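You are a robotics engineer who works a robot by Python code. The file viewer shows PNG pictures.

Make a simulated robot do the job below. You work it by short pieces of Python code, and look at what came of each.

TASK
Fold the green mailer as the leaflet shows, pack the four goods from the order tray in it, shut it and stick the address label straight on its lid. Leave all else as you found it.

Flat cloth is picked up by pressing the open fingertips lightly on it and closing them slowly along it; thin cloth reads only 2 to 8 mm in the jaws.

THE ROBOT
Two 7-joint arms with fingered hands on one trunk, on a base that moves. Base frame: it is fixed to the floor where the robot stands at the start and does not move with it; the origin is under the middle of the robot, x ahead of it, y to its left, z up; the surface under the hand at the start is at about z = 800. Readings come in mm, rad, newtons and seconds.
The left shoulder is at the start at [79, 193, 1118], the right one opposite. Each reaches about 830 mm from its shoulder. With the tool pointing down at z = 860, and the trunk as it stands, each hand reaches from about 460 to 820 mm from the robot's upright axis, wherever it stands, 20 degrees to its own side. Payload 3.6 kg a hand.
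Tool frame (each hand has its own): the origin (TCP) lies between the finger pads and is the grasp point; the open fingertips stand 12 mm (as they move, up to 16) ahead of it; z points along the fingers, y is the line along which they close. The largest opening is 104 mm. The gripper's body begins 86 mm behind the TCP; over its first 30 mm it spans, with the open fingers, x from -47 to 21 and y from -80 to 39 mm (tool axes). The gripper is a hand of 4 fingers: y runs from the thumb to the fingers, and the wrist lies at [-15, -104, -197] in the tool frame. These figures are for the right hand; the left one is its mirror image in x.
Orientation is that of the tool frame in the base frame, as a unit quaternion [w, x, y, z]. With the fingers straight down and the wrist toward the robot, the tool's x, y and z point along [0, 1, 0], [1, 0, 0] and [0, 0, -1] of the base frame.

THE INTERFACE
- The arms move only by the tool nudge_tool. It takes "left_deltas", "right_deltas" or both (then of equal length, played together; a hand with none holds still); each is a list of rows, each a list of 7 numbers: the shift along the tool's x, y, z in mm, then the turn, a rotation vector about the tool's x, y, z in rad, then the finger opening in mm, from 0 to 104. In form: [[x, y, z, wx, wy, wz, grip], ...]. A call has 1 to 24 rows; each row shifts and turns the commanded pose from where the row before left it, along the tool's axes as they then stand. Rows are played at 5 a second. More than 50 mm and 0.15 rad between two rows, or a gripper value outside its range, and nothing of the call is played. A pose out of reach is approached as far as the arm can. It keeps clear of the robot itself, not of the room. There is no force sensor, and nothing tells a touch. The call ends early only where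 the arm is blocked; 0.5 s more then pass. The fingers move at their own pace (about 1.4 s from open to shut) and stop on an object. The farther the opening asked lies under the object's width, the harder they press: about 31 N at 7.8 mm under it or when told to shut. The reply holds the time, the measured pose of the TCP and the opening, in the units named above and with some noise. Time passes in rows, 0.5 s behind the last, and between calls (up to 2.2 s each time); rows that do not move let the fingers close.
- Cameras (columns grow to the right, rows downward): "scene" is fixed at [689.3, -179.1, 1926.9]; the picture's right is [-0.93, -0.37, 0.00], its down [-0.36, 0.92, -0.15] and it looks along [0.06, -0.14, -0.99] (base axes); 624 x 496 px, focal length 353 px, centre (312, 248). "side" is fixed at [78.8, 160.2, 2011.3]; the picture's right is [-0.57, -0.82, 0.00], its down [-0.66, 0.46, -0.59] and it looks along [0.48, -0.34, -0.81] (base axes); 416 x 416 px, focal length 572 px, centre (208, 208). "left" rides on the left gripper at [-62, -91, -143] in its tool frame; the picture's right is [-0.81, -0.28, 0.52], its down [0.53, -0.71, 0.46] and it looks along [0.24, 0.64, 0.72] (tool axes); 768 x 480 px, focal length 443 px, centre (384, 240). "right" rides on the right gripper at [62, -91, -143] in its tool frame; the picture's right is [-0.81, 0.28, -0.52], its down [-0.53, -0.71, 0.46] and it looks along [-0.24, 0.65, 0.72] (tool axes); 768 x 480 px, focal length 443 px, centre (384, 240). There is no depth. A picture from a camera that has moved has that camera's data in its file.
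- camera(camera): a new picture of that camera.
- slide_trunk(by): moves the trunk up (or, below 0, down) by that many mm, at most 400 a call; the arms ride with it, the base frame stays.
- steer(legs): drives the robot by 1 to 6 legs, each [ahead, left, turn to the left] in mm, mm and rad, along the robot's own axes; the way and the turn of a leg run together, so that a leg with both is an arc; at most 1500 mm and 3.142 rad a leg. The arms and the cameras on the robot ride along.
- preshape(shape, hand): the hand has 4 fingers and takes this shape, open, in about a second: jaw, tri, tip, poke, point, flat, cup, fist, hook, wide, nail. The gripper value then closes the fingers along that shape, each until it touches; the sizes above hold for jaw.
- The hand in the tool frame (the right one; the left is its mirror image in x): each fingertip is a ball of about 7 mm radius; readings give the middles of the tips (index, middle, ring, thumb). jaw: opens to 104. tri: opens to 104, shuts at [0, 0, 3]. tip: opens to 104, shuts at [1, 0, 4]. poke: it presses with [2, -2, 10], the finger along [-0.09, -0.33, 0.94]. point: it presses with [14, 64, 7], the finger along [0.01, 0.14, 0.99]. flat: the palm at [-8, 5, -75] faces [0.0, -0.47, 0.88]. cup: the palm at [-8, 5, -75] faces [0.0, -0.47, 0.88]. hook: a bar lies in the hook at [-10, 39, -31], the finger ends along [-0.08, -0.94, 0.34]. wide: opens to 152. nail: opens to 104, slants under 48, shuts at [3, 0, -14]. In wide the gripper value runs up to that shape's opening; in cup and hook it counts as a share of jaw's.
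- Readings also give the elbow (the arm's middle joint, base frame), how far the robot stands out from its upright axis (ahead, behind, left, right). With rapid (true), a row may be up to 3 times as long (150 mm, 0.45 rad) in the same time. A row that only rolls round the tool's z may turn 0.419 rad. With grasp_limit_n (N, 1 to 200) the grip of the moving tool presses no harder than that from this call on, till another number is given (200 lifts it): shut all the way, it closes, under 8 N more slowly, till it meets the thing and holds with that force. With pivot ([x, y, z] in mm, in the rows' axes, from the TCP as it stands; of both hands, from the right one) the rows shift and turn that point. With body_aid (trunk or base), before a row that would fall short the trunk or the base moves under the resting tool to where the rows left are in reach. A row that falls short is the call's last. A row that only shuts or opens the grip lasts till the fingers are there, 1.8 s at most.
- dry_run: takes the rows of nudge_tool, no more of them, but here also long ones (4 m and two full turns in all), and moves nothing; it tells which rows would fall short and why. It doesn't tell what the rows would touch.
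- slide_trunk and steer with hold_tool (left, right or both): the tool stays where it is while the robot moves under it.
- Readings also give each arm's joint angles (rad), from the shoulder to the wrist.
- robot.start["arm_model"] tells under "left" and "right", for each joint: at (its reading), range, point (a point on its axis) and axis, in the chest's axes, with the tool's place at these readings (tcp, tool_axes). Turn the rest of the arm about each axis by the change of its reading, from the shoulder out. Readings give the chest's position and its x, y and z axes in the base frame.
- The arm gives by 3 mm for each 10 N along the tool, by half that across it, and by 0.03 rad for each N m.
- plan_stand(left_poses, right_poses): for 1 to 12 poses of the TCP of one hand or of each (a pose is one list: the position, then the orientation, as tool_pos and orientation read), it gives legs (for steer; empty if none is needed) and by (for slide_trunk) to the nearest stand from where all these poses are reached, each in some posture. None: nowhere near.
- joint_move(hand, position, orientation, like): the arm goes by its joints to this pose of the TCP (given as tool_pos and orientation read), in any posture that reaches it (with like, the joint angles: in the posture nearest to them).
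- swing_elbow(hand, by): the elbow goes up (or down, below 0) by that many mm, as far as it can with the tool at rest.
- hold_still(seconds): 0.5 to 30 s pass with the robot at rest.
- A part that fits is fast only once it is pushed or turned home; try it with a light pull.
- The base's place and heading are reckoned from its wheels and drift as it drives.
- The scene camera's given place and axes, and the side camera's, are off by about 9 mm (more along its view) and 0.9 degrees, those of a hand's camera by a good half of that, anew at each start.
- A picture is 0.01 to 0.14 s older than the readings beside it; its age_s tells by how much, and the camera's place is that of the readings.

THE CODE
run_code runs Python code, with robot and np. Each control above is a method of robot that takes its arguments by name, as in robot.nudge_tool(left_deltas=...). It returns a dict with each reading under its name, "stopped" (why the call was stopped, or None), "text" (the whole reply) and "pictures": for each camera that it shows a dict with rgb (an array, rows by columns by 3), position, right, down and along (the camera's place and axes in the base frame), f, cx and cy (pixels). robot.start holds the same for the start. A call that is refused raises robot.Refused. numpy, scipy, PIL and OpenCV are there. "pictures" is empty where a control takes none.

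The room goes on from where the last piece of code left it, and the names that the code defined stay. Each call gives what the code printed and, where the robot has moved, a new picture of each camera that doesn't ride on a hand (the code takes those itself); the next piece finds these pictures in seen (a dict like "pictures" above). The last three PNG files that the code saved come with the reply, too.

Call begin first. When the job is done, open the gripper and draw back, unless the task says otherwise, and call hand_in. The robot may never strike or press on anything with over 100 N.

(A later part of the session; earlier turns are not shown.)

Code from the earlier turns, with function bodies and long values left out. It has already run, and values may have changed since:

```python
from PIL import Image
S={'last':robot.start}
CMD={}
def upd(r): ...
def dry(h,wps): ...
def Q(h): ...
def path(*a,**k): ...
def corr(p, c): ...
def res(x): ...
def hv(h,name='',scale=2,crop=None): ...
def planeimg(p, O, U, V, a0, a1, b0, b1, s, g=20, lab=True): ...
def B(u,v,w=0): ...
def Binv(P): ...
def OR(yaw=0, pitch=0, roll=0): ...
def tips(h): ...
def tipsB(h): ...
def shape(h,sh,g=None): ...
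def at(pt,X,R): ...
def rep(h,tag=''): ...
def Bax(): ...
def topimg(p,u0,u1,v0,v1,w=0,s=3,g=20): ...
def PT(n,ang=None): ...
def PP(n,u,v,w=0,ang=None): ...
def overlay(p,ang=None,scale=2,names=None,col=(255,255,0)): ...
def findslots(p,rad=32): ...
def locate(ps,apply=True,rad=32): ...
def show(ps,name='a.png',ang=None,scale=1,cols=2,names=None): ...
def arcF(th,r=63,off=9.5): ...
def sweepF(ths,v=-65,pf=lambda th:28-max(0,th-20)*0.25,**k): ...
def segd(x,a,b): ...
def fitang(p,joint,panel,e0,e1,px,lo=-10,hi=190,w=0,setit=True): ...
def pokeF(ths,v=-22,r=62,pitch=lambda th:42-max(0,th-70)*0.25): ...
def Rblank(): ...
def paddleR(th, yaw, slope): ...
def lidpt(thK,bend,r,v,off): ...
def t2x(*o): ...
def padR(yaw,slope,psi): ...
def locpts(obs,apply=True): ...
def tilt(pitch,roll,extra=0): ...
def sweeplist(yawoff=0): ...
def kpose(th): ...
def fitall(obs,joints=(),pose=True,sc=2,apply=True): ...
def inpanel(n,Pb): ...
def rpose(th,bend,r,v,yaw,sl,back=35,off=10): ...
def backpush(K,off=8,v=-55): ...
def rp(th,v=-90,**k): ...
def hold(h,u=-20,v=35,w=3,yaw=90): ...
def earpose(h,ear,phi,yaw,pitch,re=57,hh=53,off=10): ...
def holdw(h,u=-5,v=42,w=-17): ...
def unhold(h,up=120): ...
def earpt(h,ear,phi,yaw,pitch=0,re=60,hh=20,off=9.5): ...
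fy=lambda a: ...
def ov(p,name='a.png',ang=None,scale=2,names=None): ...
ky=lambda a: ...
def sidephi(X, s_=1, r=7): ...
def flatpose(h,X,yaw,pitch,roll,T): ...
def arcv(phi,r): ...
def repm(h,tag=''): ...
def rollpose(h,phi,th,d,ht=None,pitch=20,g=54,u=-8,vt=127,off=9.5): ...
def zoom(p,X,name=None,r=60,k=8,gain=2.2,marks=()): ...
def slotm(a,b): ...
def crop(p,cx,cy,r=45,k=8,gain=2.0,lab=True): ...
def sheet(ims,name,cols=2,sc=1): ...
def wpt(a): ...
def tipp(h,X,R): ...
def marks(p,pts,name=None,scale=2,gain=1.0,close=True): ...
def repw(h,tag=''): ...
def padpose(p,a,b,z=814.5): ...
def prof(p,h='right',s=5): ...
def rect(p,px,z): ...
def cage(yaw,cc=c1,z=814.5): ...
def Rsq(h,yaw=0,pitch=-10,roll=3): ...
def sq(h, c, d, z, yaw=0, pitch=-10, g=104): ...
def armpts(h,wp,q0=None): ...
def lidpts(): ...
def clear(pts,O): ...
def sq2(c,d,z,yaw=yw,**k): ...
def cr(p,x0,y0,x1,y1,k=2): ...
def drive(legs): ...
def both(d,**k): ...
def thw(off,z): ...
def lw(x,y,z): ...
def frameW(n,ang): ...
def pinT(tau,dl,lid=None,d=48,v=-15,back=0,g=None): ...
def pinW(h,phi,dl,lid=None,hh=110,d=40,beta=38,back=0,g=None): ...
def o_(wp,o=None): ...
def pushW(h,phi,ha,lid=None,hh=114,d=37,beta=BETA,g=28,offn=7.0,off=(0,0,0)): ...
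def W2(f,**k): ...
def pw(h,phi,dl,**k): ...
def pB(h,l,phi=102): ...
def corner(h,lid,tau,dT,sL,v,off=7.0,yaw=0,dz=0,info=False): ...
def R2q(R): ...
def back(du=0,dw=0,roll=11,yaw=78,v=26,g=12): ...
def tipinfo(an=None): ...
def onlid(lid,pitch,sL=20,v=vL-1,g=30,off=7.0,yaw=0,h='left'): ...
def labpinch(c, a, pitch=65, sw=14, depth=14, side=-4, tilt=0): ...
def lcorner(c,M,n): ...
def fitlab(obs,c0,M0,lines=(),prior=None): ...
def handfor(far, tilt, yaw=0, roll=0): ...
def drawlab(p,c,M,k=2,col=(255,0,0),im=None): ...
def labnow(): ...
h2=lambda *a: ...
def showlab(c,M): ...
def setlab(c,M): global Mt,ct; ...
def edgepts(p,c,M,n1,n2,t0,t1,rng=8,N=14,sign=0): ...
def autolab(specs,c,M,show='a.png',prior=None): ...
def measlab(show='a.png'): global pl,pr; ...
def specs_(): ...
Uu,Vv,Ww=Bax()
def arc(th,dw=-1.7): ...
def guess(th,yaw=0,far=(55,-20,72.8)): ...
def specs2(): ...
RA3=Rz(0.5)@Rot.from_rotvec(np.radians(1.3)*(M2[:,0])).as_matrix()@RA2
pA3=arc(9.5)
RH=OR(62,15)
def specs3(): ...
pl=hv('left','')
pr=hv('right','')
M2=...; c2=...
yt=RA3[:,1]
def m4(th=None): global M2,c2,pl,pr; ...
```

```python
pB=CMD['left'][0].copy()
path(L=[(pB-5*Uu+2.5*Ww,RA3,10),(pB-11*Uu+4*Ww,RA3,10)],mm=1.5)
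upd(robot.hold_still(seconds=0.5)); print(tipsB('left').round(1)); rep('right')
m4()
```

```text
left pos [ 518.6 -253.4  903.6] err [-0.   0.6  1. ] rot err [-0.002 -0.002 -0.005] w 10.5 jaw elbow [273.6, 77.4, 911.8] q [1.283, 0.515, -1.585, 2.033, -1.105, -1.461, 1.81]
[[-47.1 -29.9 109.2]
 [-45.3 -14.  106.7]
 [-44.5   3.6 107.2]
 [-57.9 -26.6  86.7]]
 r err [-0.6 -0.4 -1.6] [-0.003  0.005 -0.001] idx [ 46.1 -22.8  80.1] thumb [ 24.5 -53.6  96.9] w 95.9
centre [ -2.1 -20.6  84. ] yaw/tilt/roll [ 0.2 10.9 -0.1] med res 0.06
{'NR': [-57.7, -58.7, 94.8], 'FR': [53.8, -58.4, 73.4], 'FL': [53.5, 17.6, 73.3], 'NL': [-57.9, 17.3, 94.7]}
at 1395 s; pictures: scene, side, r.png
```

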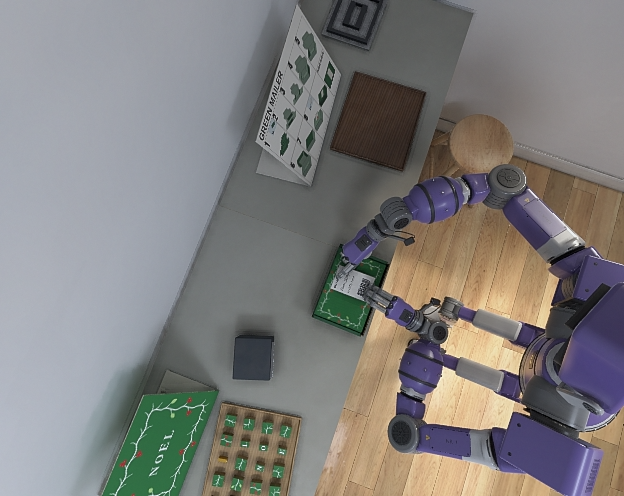

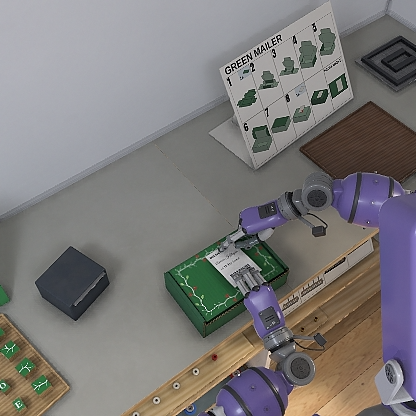

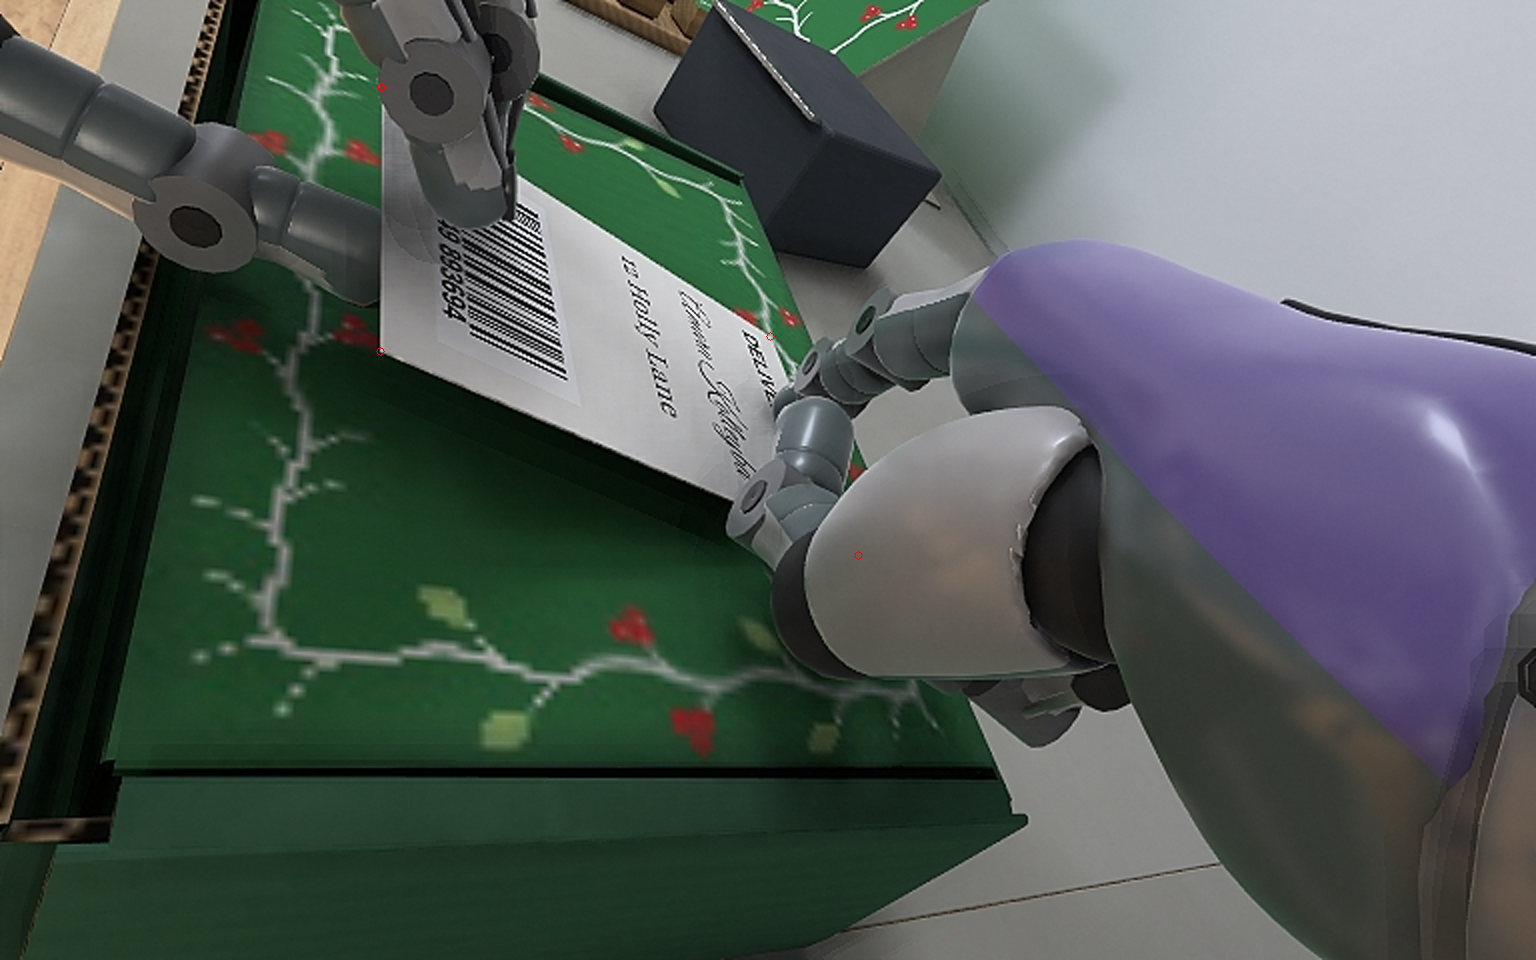

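```python
path(L=[(pB-15*Uu+3*Ww,RA3,10),(pB-26*Uu+3*Ww,RA3,10)],mm=1.0)
upd(robot.hold_still(seconds=1)); print(tipsB('left').round(1)); rep('right')
m4(-1)
```

```text
left pos [ 502.9 -254.   901.1] err [-0.7  0.3 -0.5] rot err [-0.004  0.001 -0.005] w 8.4 jaw elbow [268.3, 75.6, 907.1] q [1.251, 0.518, -1.595, 2.065, -1.138, -1.485, 1.791]
[[-61.7 -30.6 108.3]
 [-60.3 -15.1 105.3]
 [-60.3   3.2 104.9]
 [-71.9 -26.6  84.8]]
 r err [-0.5 -0.5 -1.8] [-0.002  0.007 -0.   ] idx [ 45.6 -22.7  78.7] thumb [ 24.7 -53.7  96.7] w 0.0
centre [ -3.2 -20.2  71.9] yaw/tilt/roll [ 0.2 -1.3 -0.3] med res 0.02
{'NR': [-59.9, -58.4, 70.8], 'FR': [53.6, -58.0, 73.4], 'FL': [53.4, 18.0, 73.0], 'NL': [-60.1, 17.6, 70.4]}
at 1400 s; pictures: scene, side, r.png
```

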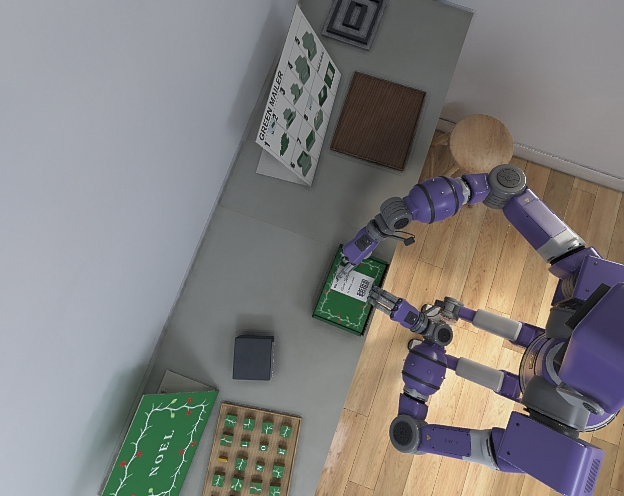

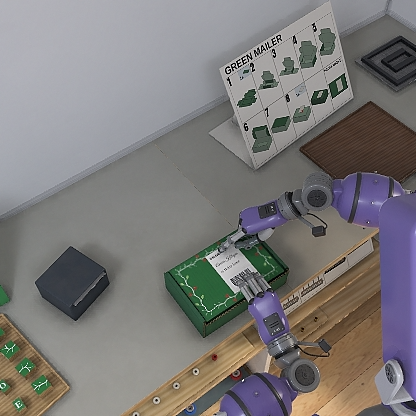

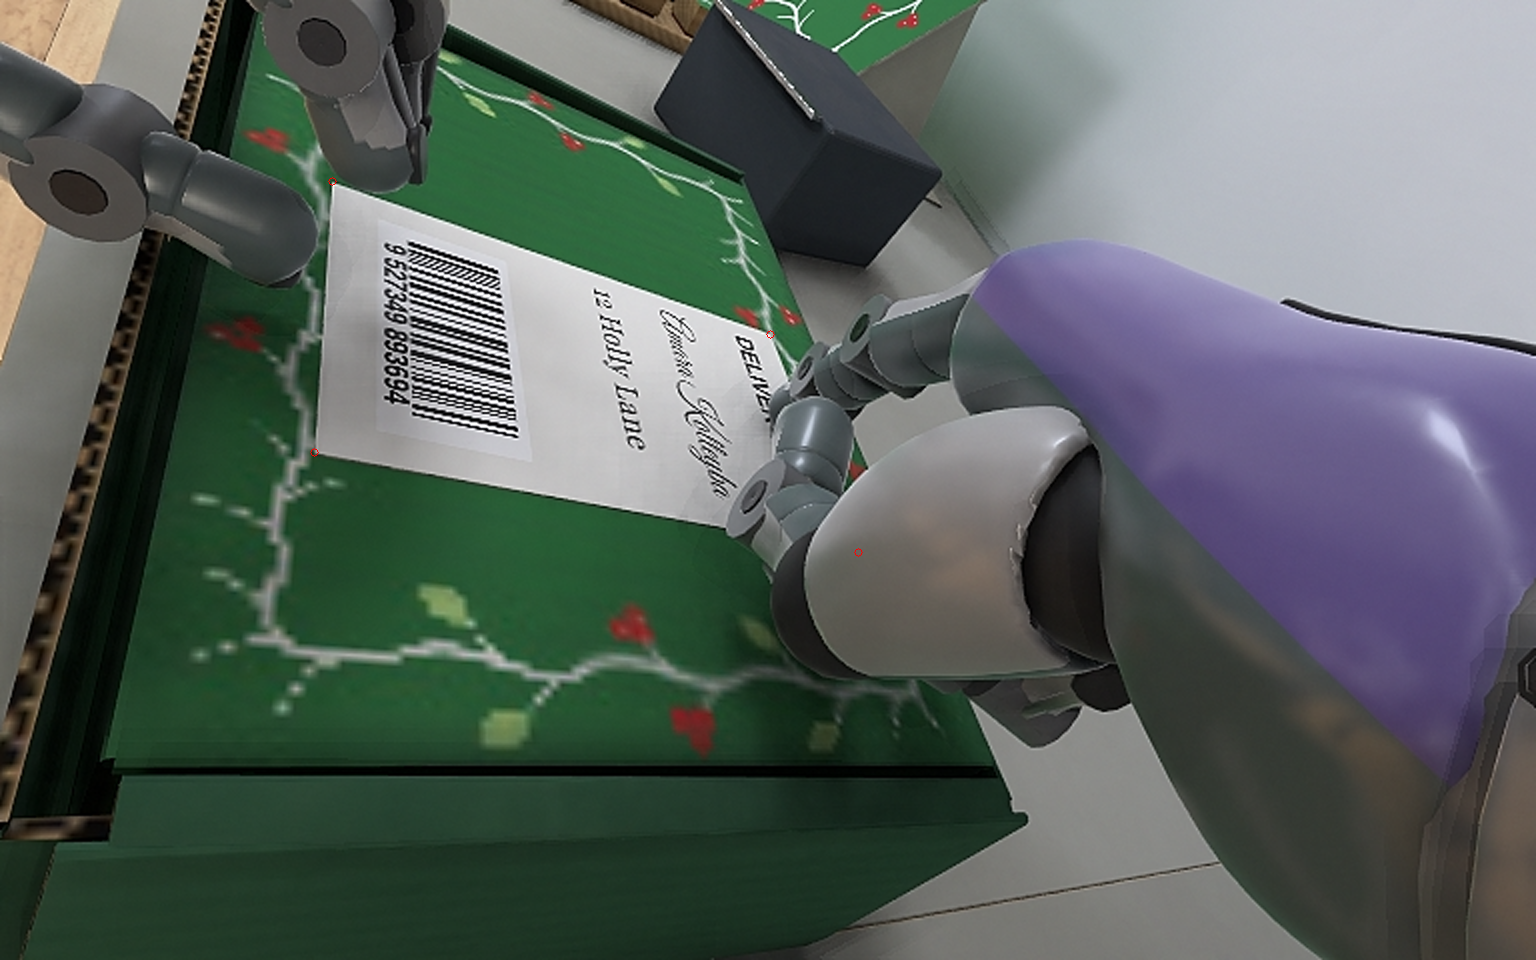

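```python
path(L=[(pB-40*Uu+15*Ww,RA3,10),(pB-70*Uu+60*Ww+70*Vv,RA3,10)],mm=8)
for w_ in (79.5,77.5,75.5):
    path(Rr=[tipp('right',B(46,-21.5,w_),RH)],mm=2,quiet=True)
    upd(robot.hold_still(seconds=0.7)); rep('right',str(w_)); print(S['last']['right_fingertips'][0])
m4()
Image.fromarray(cr(pl,0,0,768,480,2)).save('l.png')
```

```text
left pos [ 457.4 -184.7  956.8] err [-0.7  0.6 -1.8] rot err [-0.004  0.002 -0.002] w 8.4 jaw elbow [241.0, 148.4, 940.8] q [1.26, 0.787, -1.6, 2.435, -1.133, -1.525, 1.698]
79.5 r err [-0.9 -2.2 -0. ] [-0.002  0.007 -0.   ] idx [ 45.2 -24.3  78.5] thumb [ 24.2 -55.4  96.5] w 0.0
[13.7, 62.5, 0.4]
77.5 r err [-0.4 -1.4 -0.6] [ 0.002  0.007 -0.003] idx [ 46.  -23.1  76.7] thumb [ 24.8 -54.7  94. ] w 0.0
[13.8, 63.2, 0.1]
75.5 r err [-0.4 -1.4  1.9] [ 0.003  0.004 -0.003] idx [ 45.2 -23.9  77. ] thumb [ 24.7 -54.8  94.5] w 95.9
[14.2, 62.1, 0.1]
centre [ -0.6 -19.4  72. ] yaw/tilt/roll [-0.1 -1.8  0.2] med res 0.07
{'NR': [-57.4, -57.2, 70.0], 'FR': [56.1, -57.5, 73.7], 'FL': [56.2, 18.5, 74.0], 'NL': [-57.2, 18.8, 70.3]}
at 1407 s; pictures: scene, side, r.png, l.png
```

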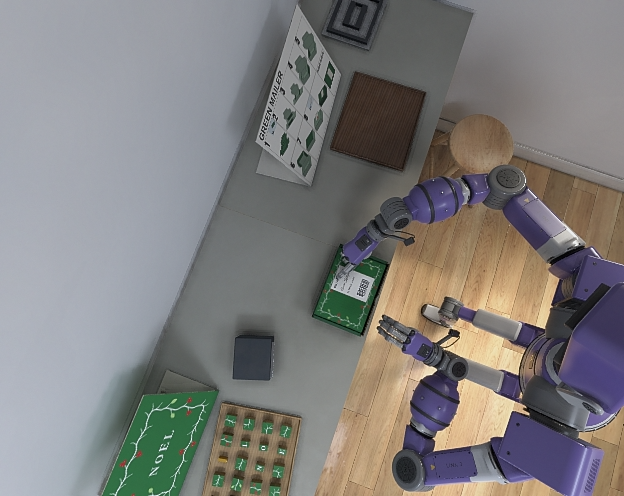

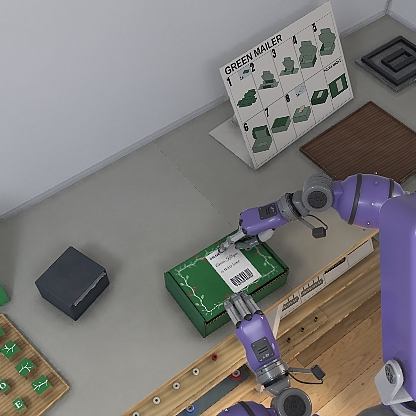

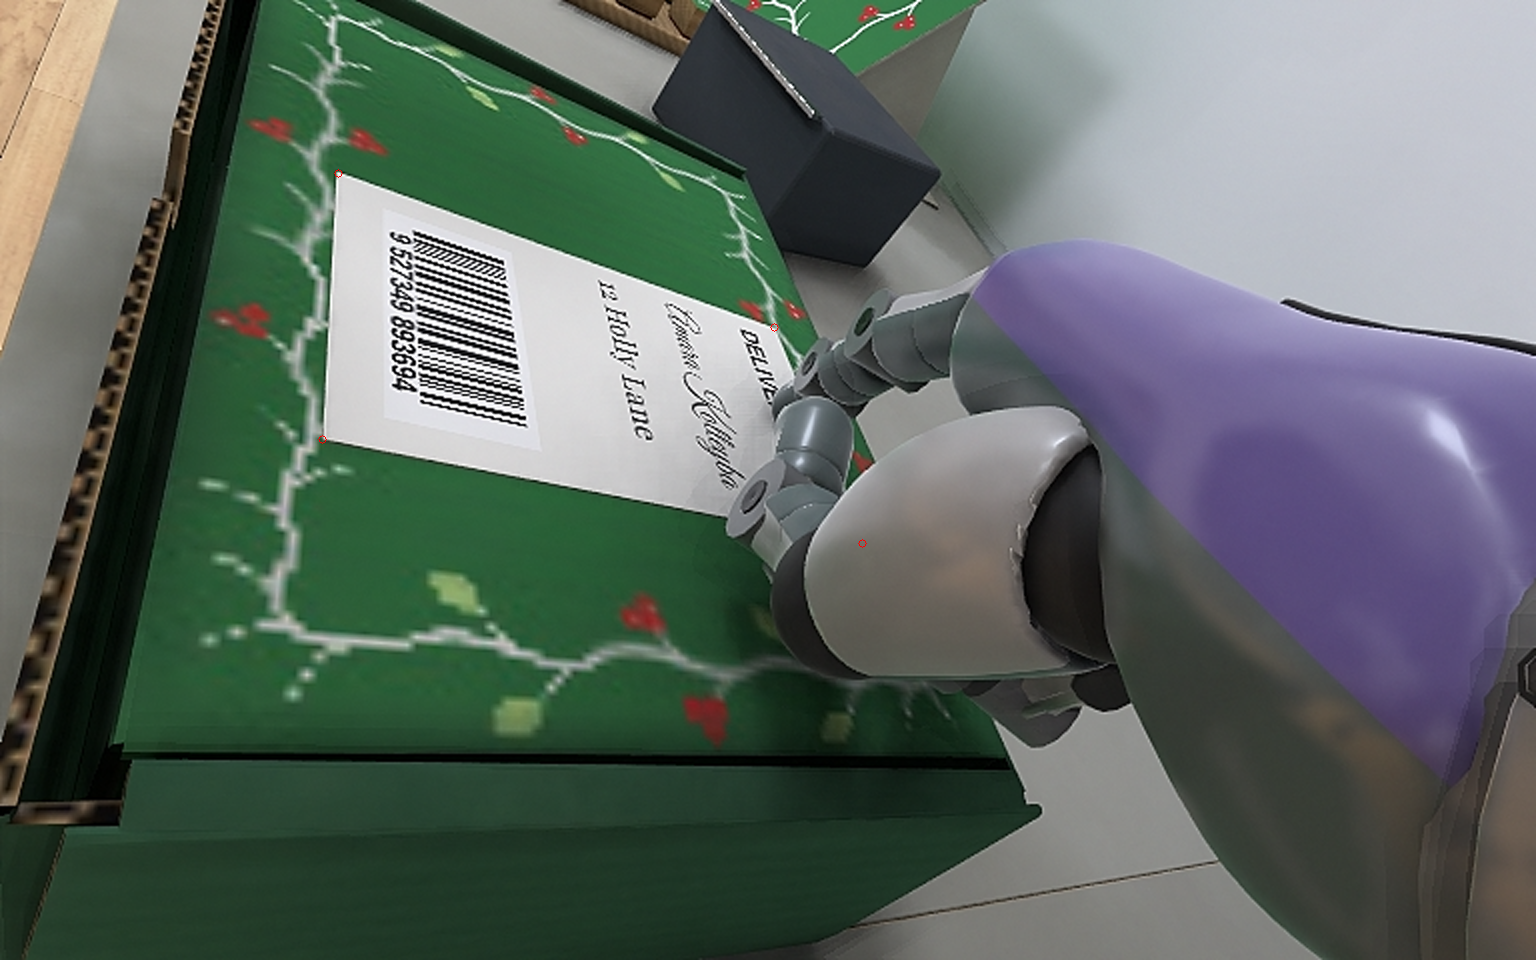

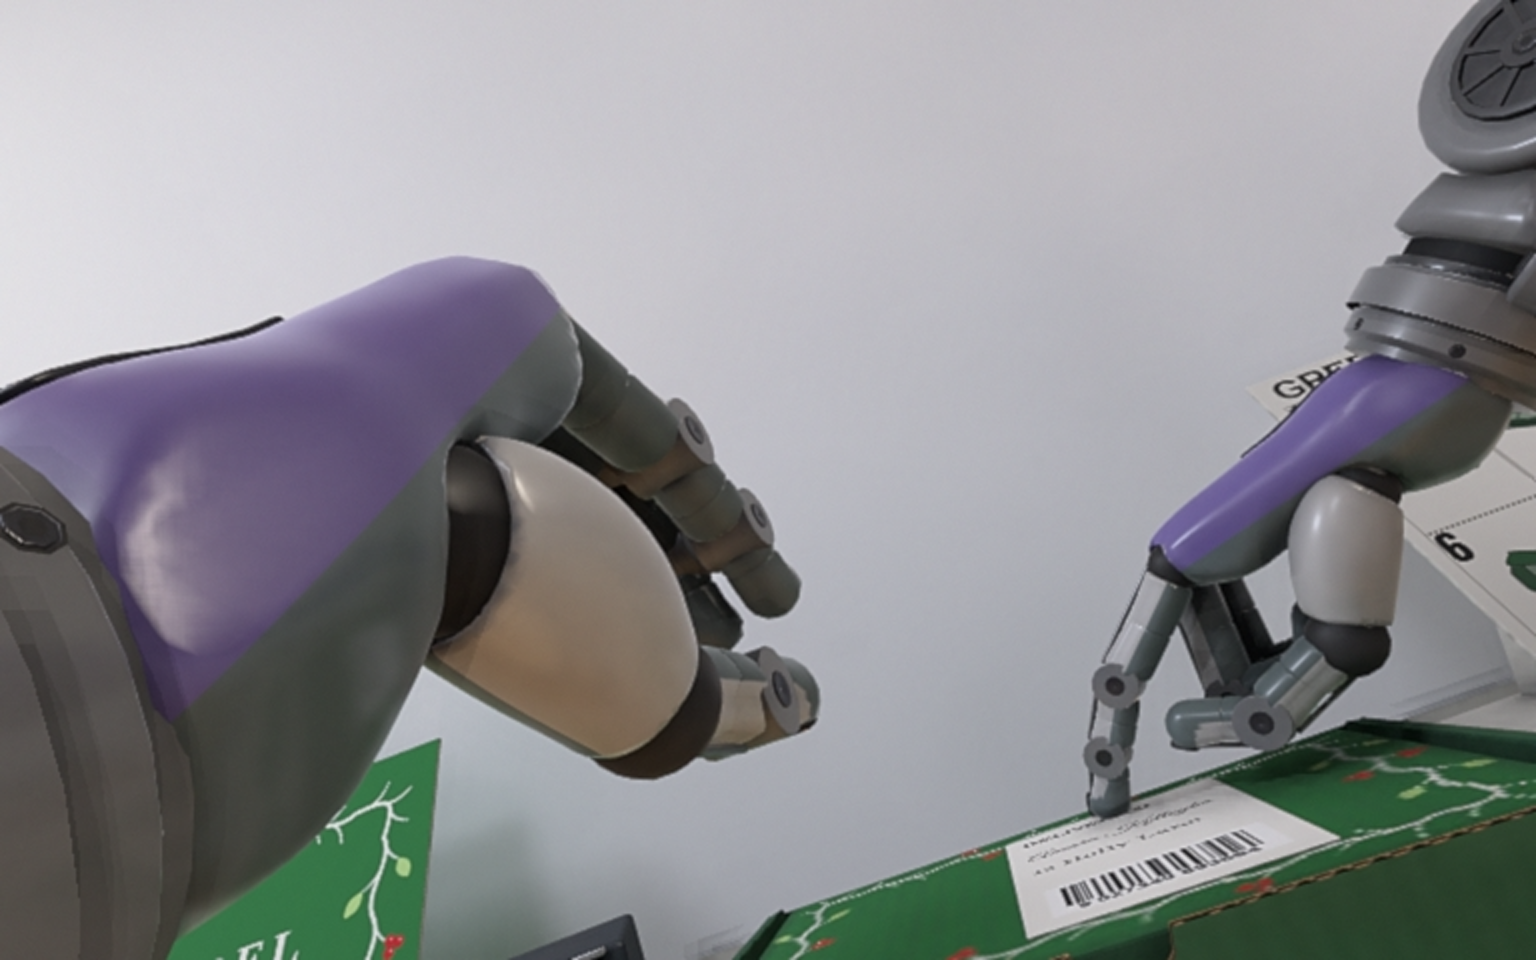

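```python
lidw=lambda u:72.05+0.0246*u
path(Rr=[tipp('right',B(46,-21.5,90),RH),tipp('right',B(-2,-20,90),RH)],mm=6,quiet=True)
upd(robot.hold_still(seconds=0.5)); pl0=hv('left',''); rep('right')
for w_ in (80,78,76,74.5):
    path(Rr=[tipp('right',B(-2,-20,w_),RH)],mm=2.5,quiet=True)
    upd(robot.hold_still(seconds=0.7)); rep('right',str(w_)); print(S['last']['right_fingertips'][0])
pl=hv('left',''); pr=hv('right','r.png')
sheet([cr(pl0,370,310,768,480,4),cr(pl,370,310,768,480,4)],'a.png',cols=1)
```

```text
r err [-1.   0.3 -0.6] [-0.002  0.008 -0.002] idx [ -3.5 -20.6  88.6] thumb [-23.8 -51.4 106.4] w 0.0
80 r err [-0.2  0.1  0.8] [-0.002  0.008 -0.002] idx [ -2.7 -20.8  80. ] thumb [-23.  -51.7  97.8] w 0.0
[14.2, 62.1, 0.1]
78 r err [-0.2 -0.2  0.4] [-0.002  0.008 -0.002] idx [ -1.2 -21.5  78.5] thumb [-23.  -52.   95.4] w 96.0
[12.7, 62.7, -0.7]
76 r err [-0.5 -0.6 -0.5] [ 0.003  0.004 -0.001] idx [ -2.3 -21.3  76.3] thumb [-23.5 -52.5  92.6] w 0.0
[13.6, 63.0, -0.9]
74.5 r err [-0.  -0.6  0.3] [ 0.007  0.003 -0.003] idx [ -1.4 -20.5  75.1] thumb [-23.  -52.7  92. ] w 0.0
[13.8, 63.7, 0.1]
at 1416 s; pictures: scene, side, r.png, a.png
```

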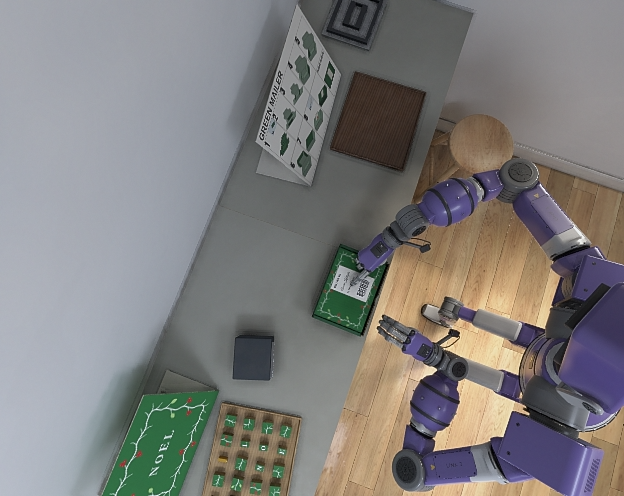

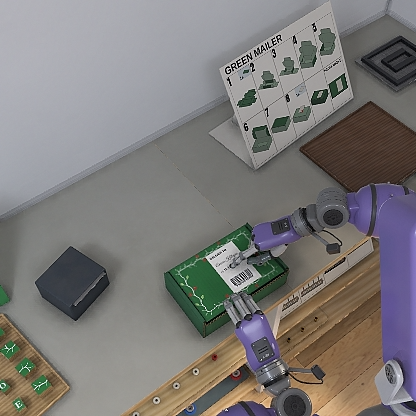

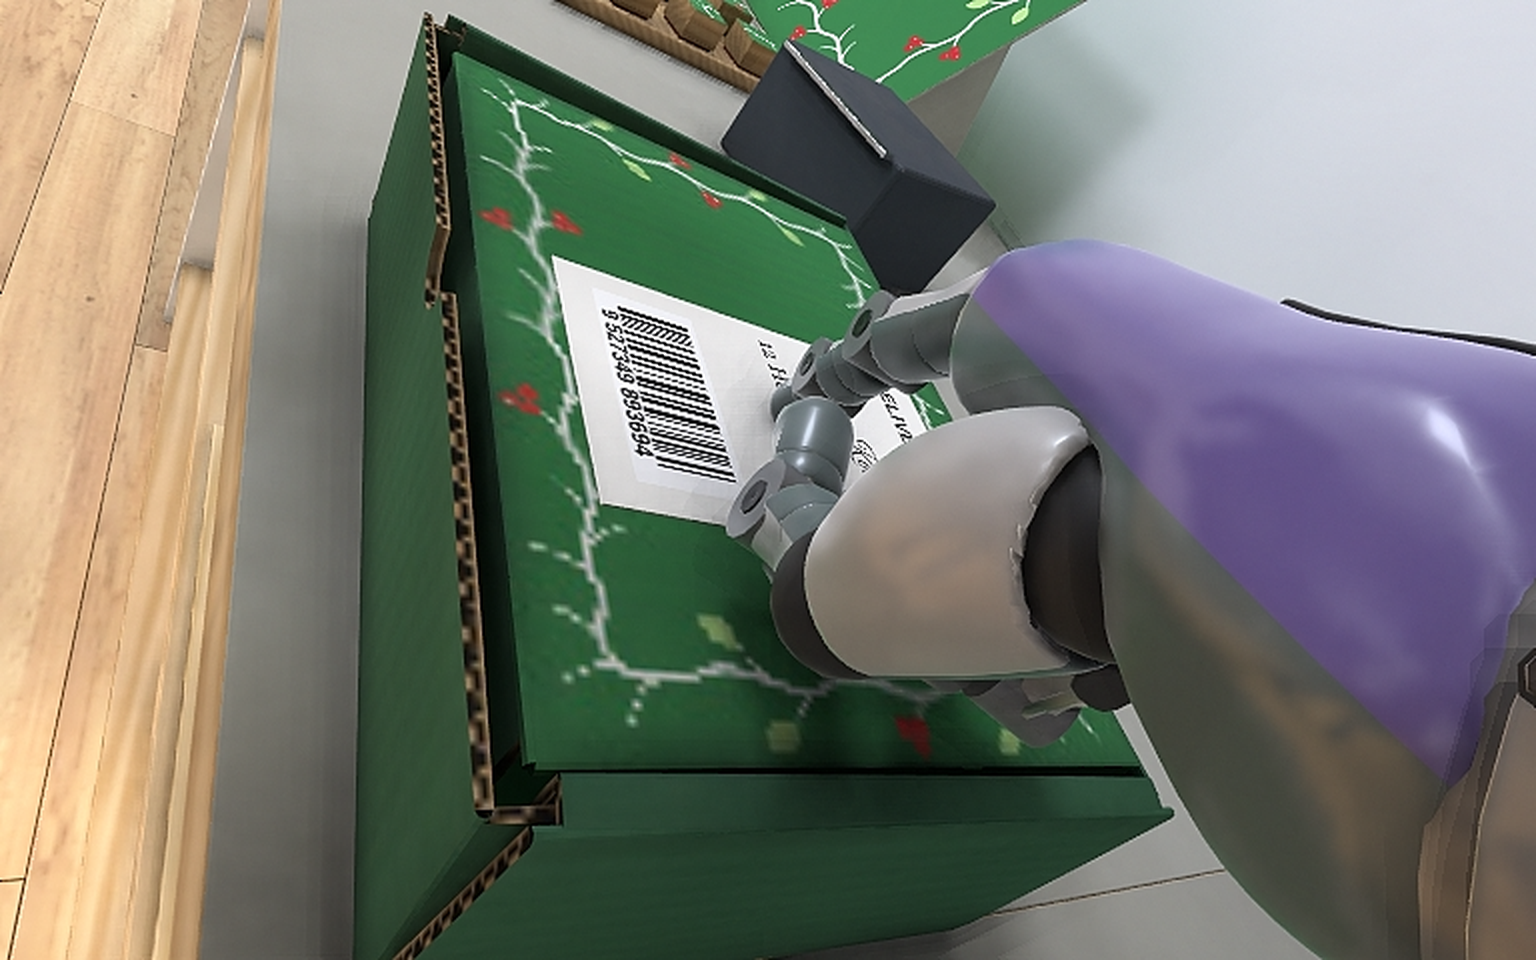

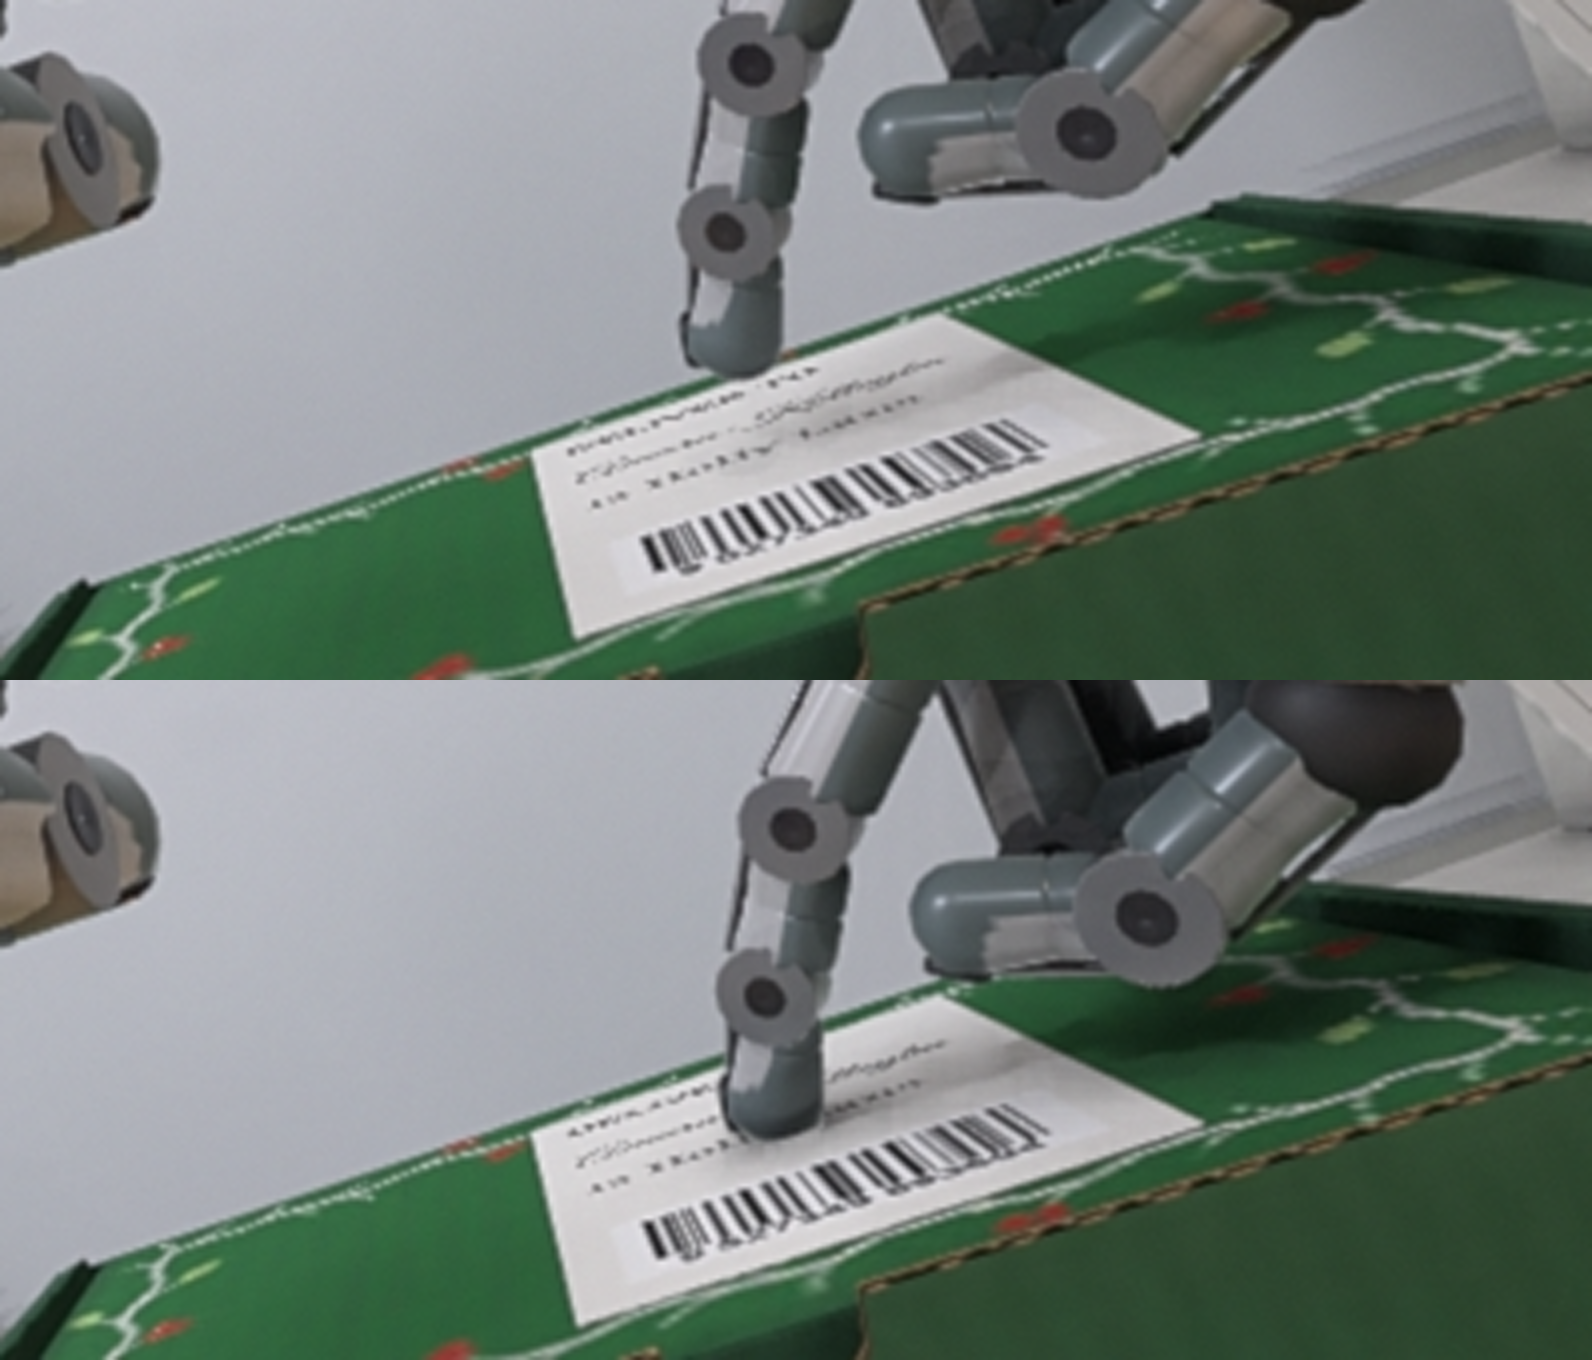

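```python
path(Rr=[tipp('right',B(-2,-20,72.5),RH)],mm=2.5,quiet=True)
upd(robot.hold_still(seconds=1.5)); rep('right'); print(S['last']['right_fingertips'][0])
pl1=hv('left','')
path(Rr=[tipp('right',B(-2,-20,90),RH)],mm=4,quiet=True)
upd(robot.hold_still(seconds=1)); rep('right')
pl=hv('left','')
sheet([cr(p,480,370,740,480,6) for p in (pl0,pl1,pl)],'a.png',cols=1,sc=0.9)
```

```text
r err [ 0.2 -0.1  2.4] [ 0.011  0.002 -0.003] idx [ -1.8 -20.7  74.5] thumb [-22.8 -52.3  92.2] w 0.0
[14.0, 62.7, 0.8]
 r err [-0.9 -1.3 -0.5] [-0.005  0.006 -0.003] idx [ -2.9 -21.6  88.9] thumb [-23.8 -53.  106.4] w 0.1
at 1421 s; pictures: scene, side, a.png
```

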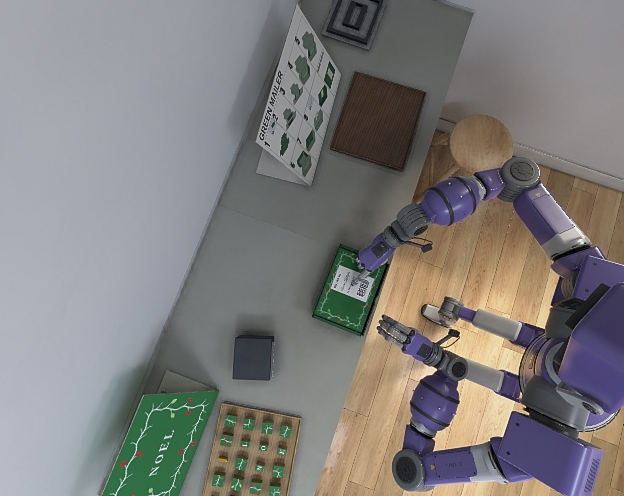

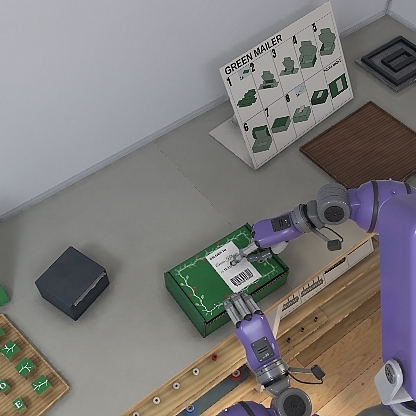

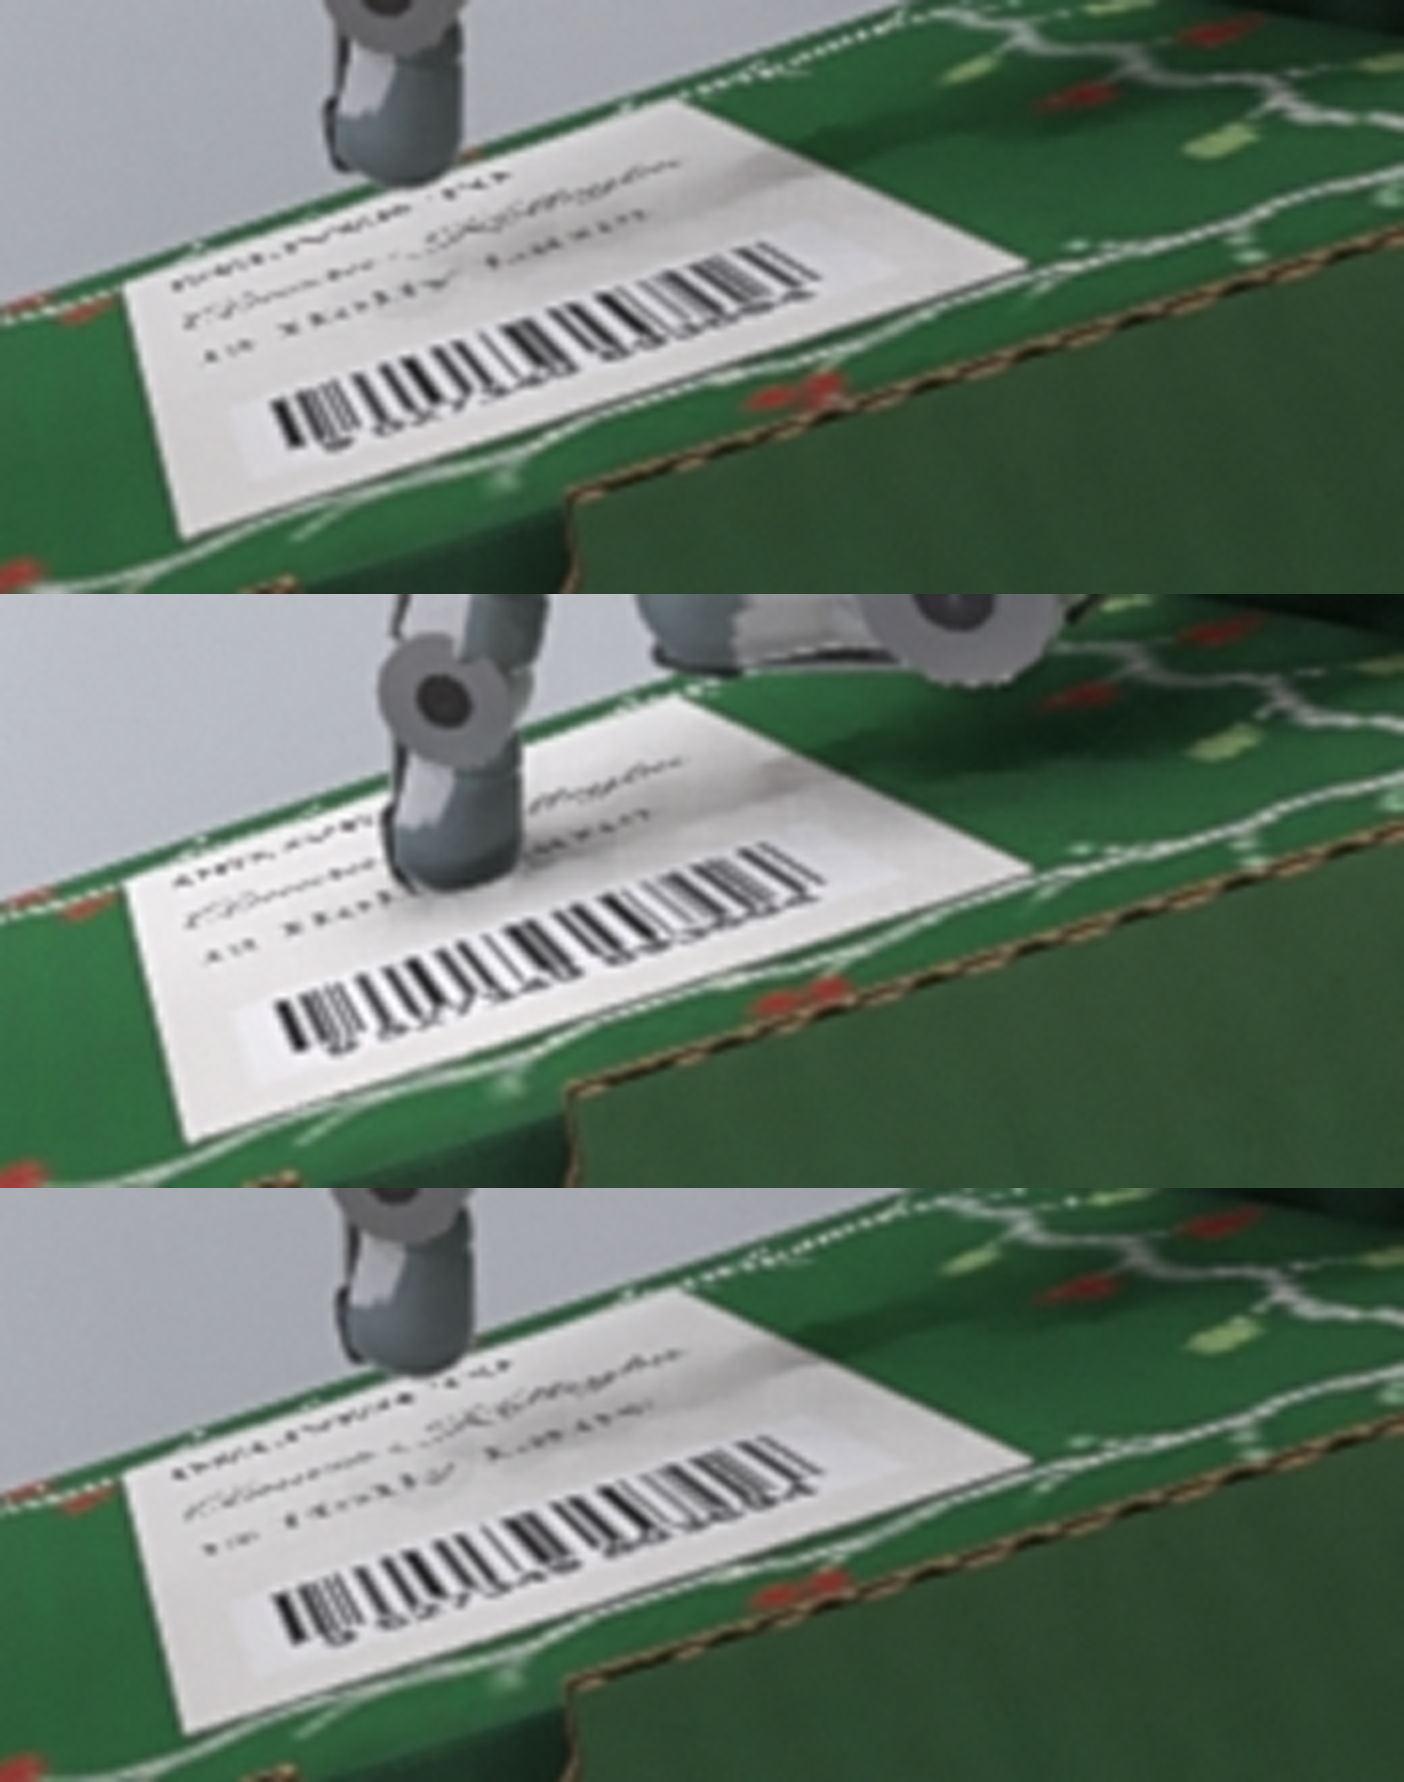

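```python
RH2=OR(62,7)
grid=[(-25,-20),(-48,-20),(-48,-47),(-25,-47),(-2,-47),(21,-47),(43,-47),(43,-20),(21,-20),(21,7),(43,7),(-2,7),(-25,7),(-48,7)]
r=dry('right',[tipp('right',B(u,v,73),RH2) for u,v in grid][:12])
def pressat(u,v,hold=0.8):
    wz=73.0+0.04*u
    path(Rr=[tipp('right',B(u,v,88),RH2)],mm=10,rad=0.05,quiet=True)
    path(Rr=[tipp('right',B(u,v,80),RH2),tipp('right',B(u,v,wz),RH2)],mm=2.7,quiet=True)
    upd(robot.hold_still(seconds=hold)); rep('right',f'{u},{v}')
    p=hv('left','')
    path(Rr=[tipp('right',B(u,v,88),RH2)],mm=6,quiet=True)
    return p
ps_=[pressat(*g) for g in grid[:4]]
sheet([cr(p,420,290,768,480,2.5) for p in ps_],'a.png',cols=2)
```

```text
every row is in reach
right fingertips at the last pose, as now bent (base frame): [[570.0, -221.0, 875.0], [557.0, -300.0, 923.0], [569.0, -310.0, 929.0], [550.0, -251.0, 898.0]]
-25,-20 r err [ 0.9 -0.3  2.7] [ 0.006 -0.006  0.003] idx [-23.6 -20.6  74.7] thumb [-44.2 -49.9  97.1] w 0.1
-48,-20 r err [0.5 0.5 2.8] [ 0.004 -0.005  0.001] idx [-48.  -19.8  74.3] thumb [-67.5 -49.   96.2] w 0.0
-48,-47 r err [-0.5 -0.5  3. ] [ 0.008 -0.006  0.002] idx [-48.6 -48.1  75.1] thumb [-68.5 -77.1  96.5] w 0.0
-25,-47 r err [0.3 0.3 4. ] [ 0.006 -0.006  0.003] idx [-25.1 -47.   76.4] thumb [-44.8 -76.3  98.4] w 0.0
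at 1439 s; pictures: scene, side, a.png
```

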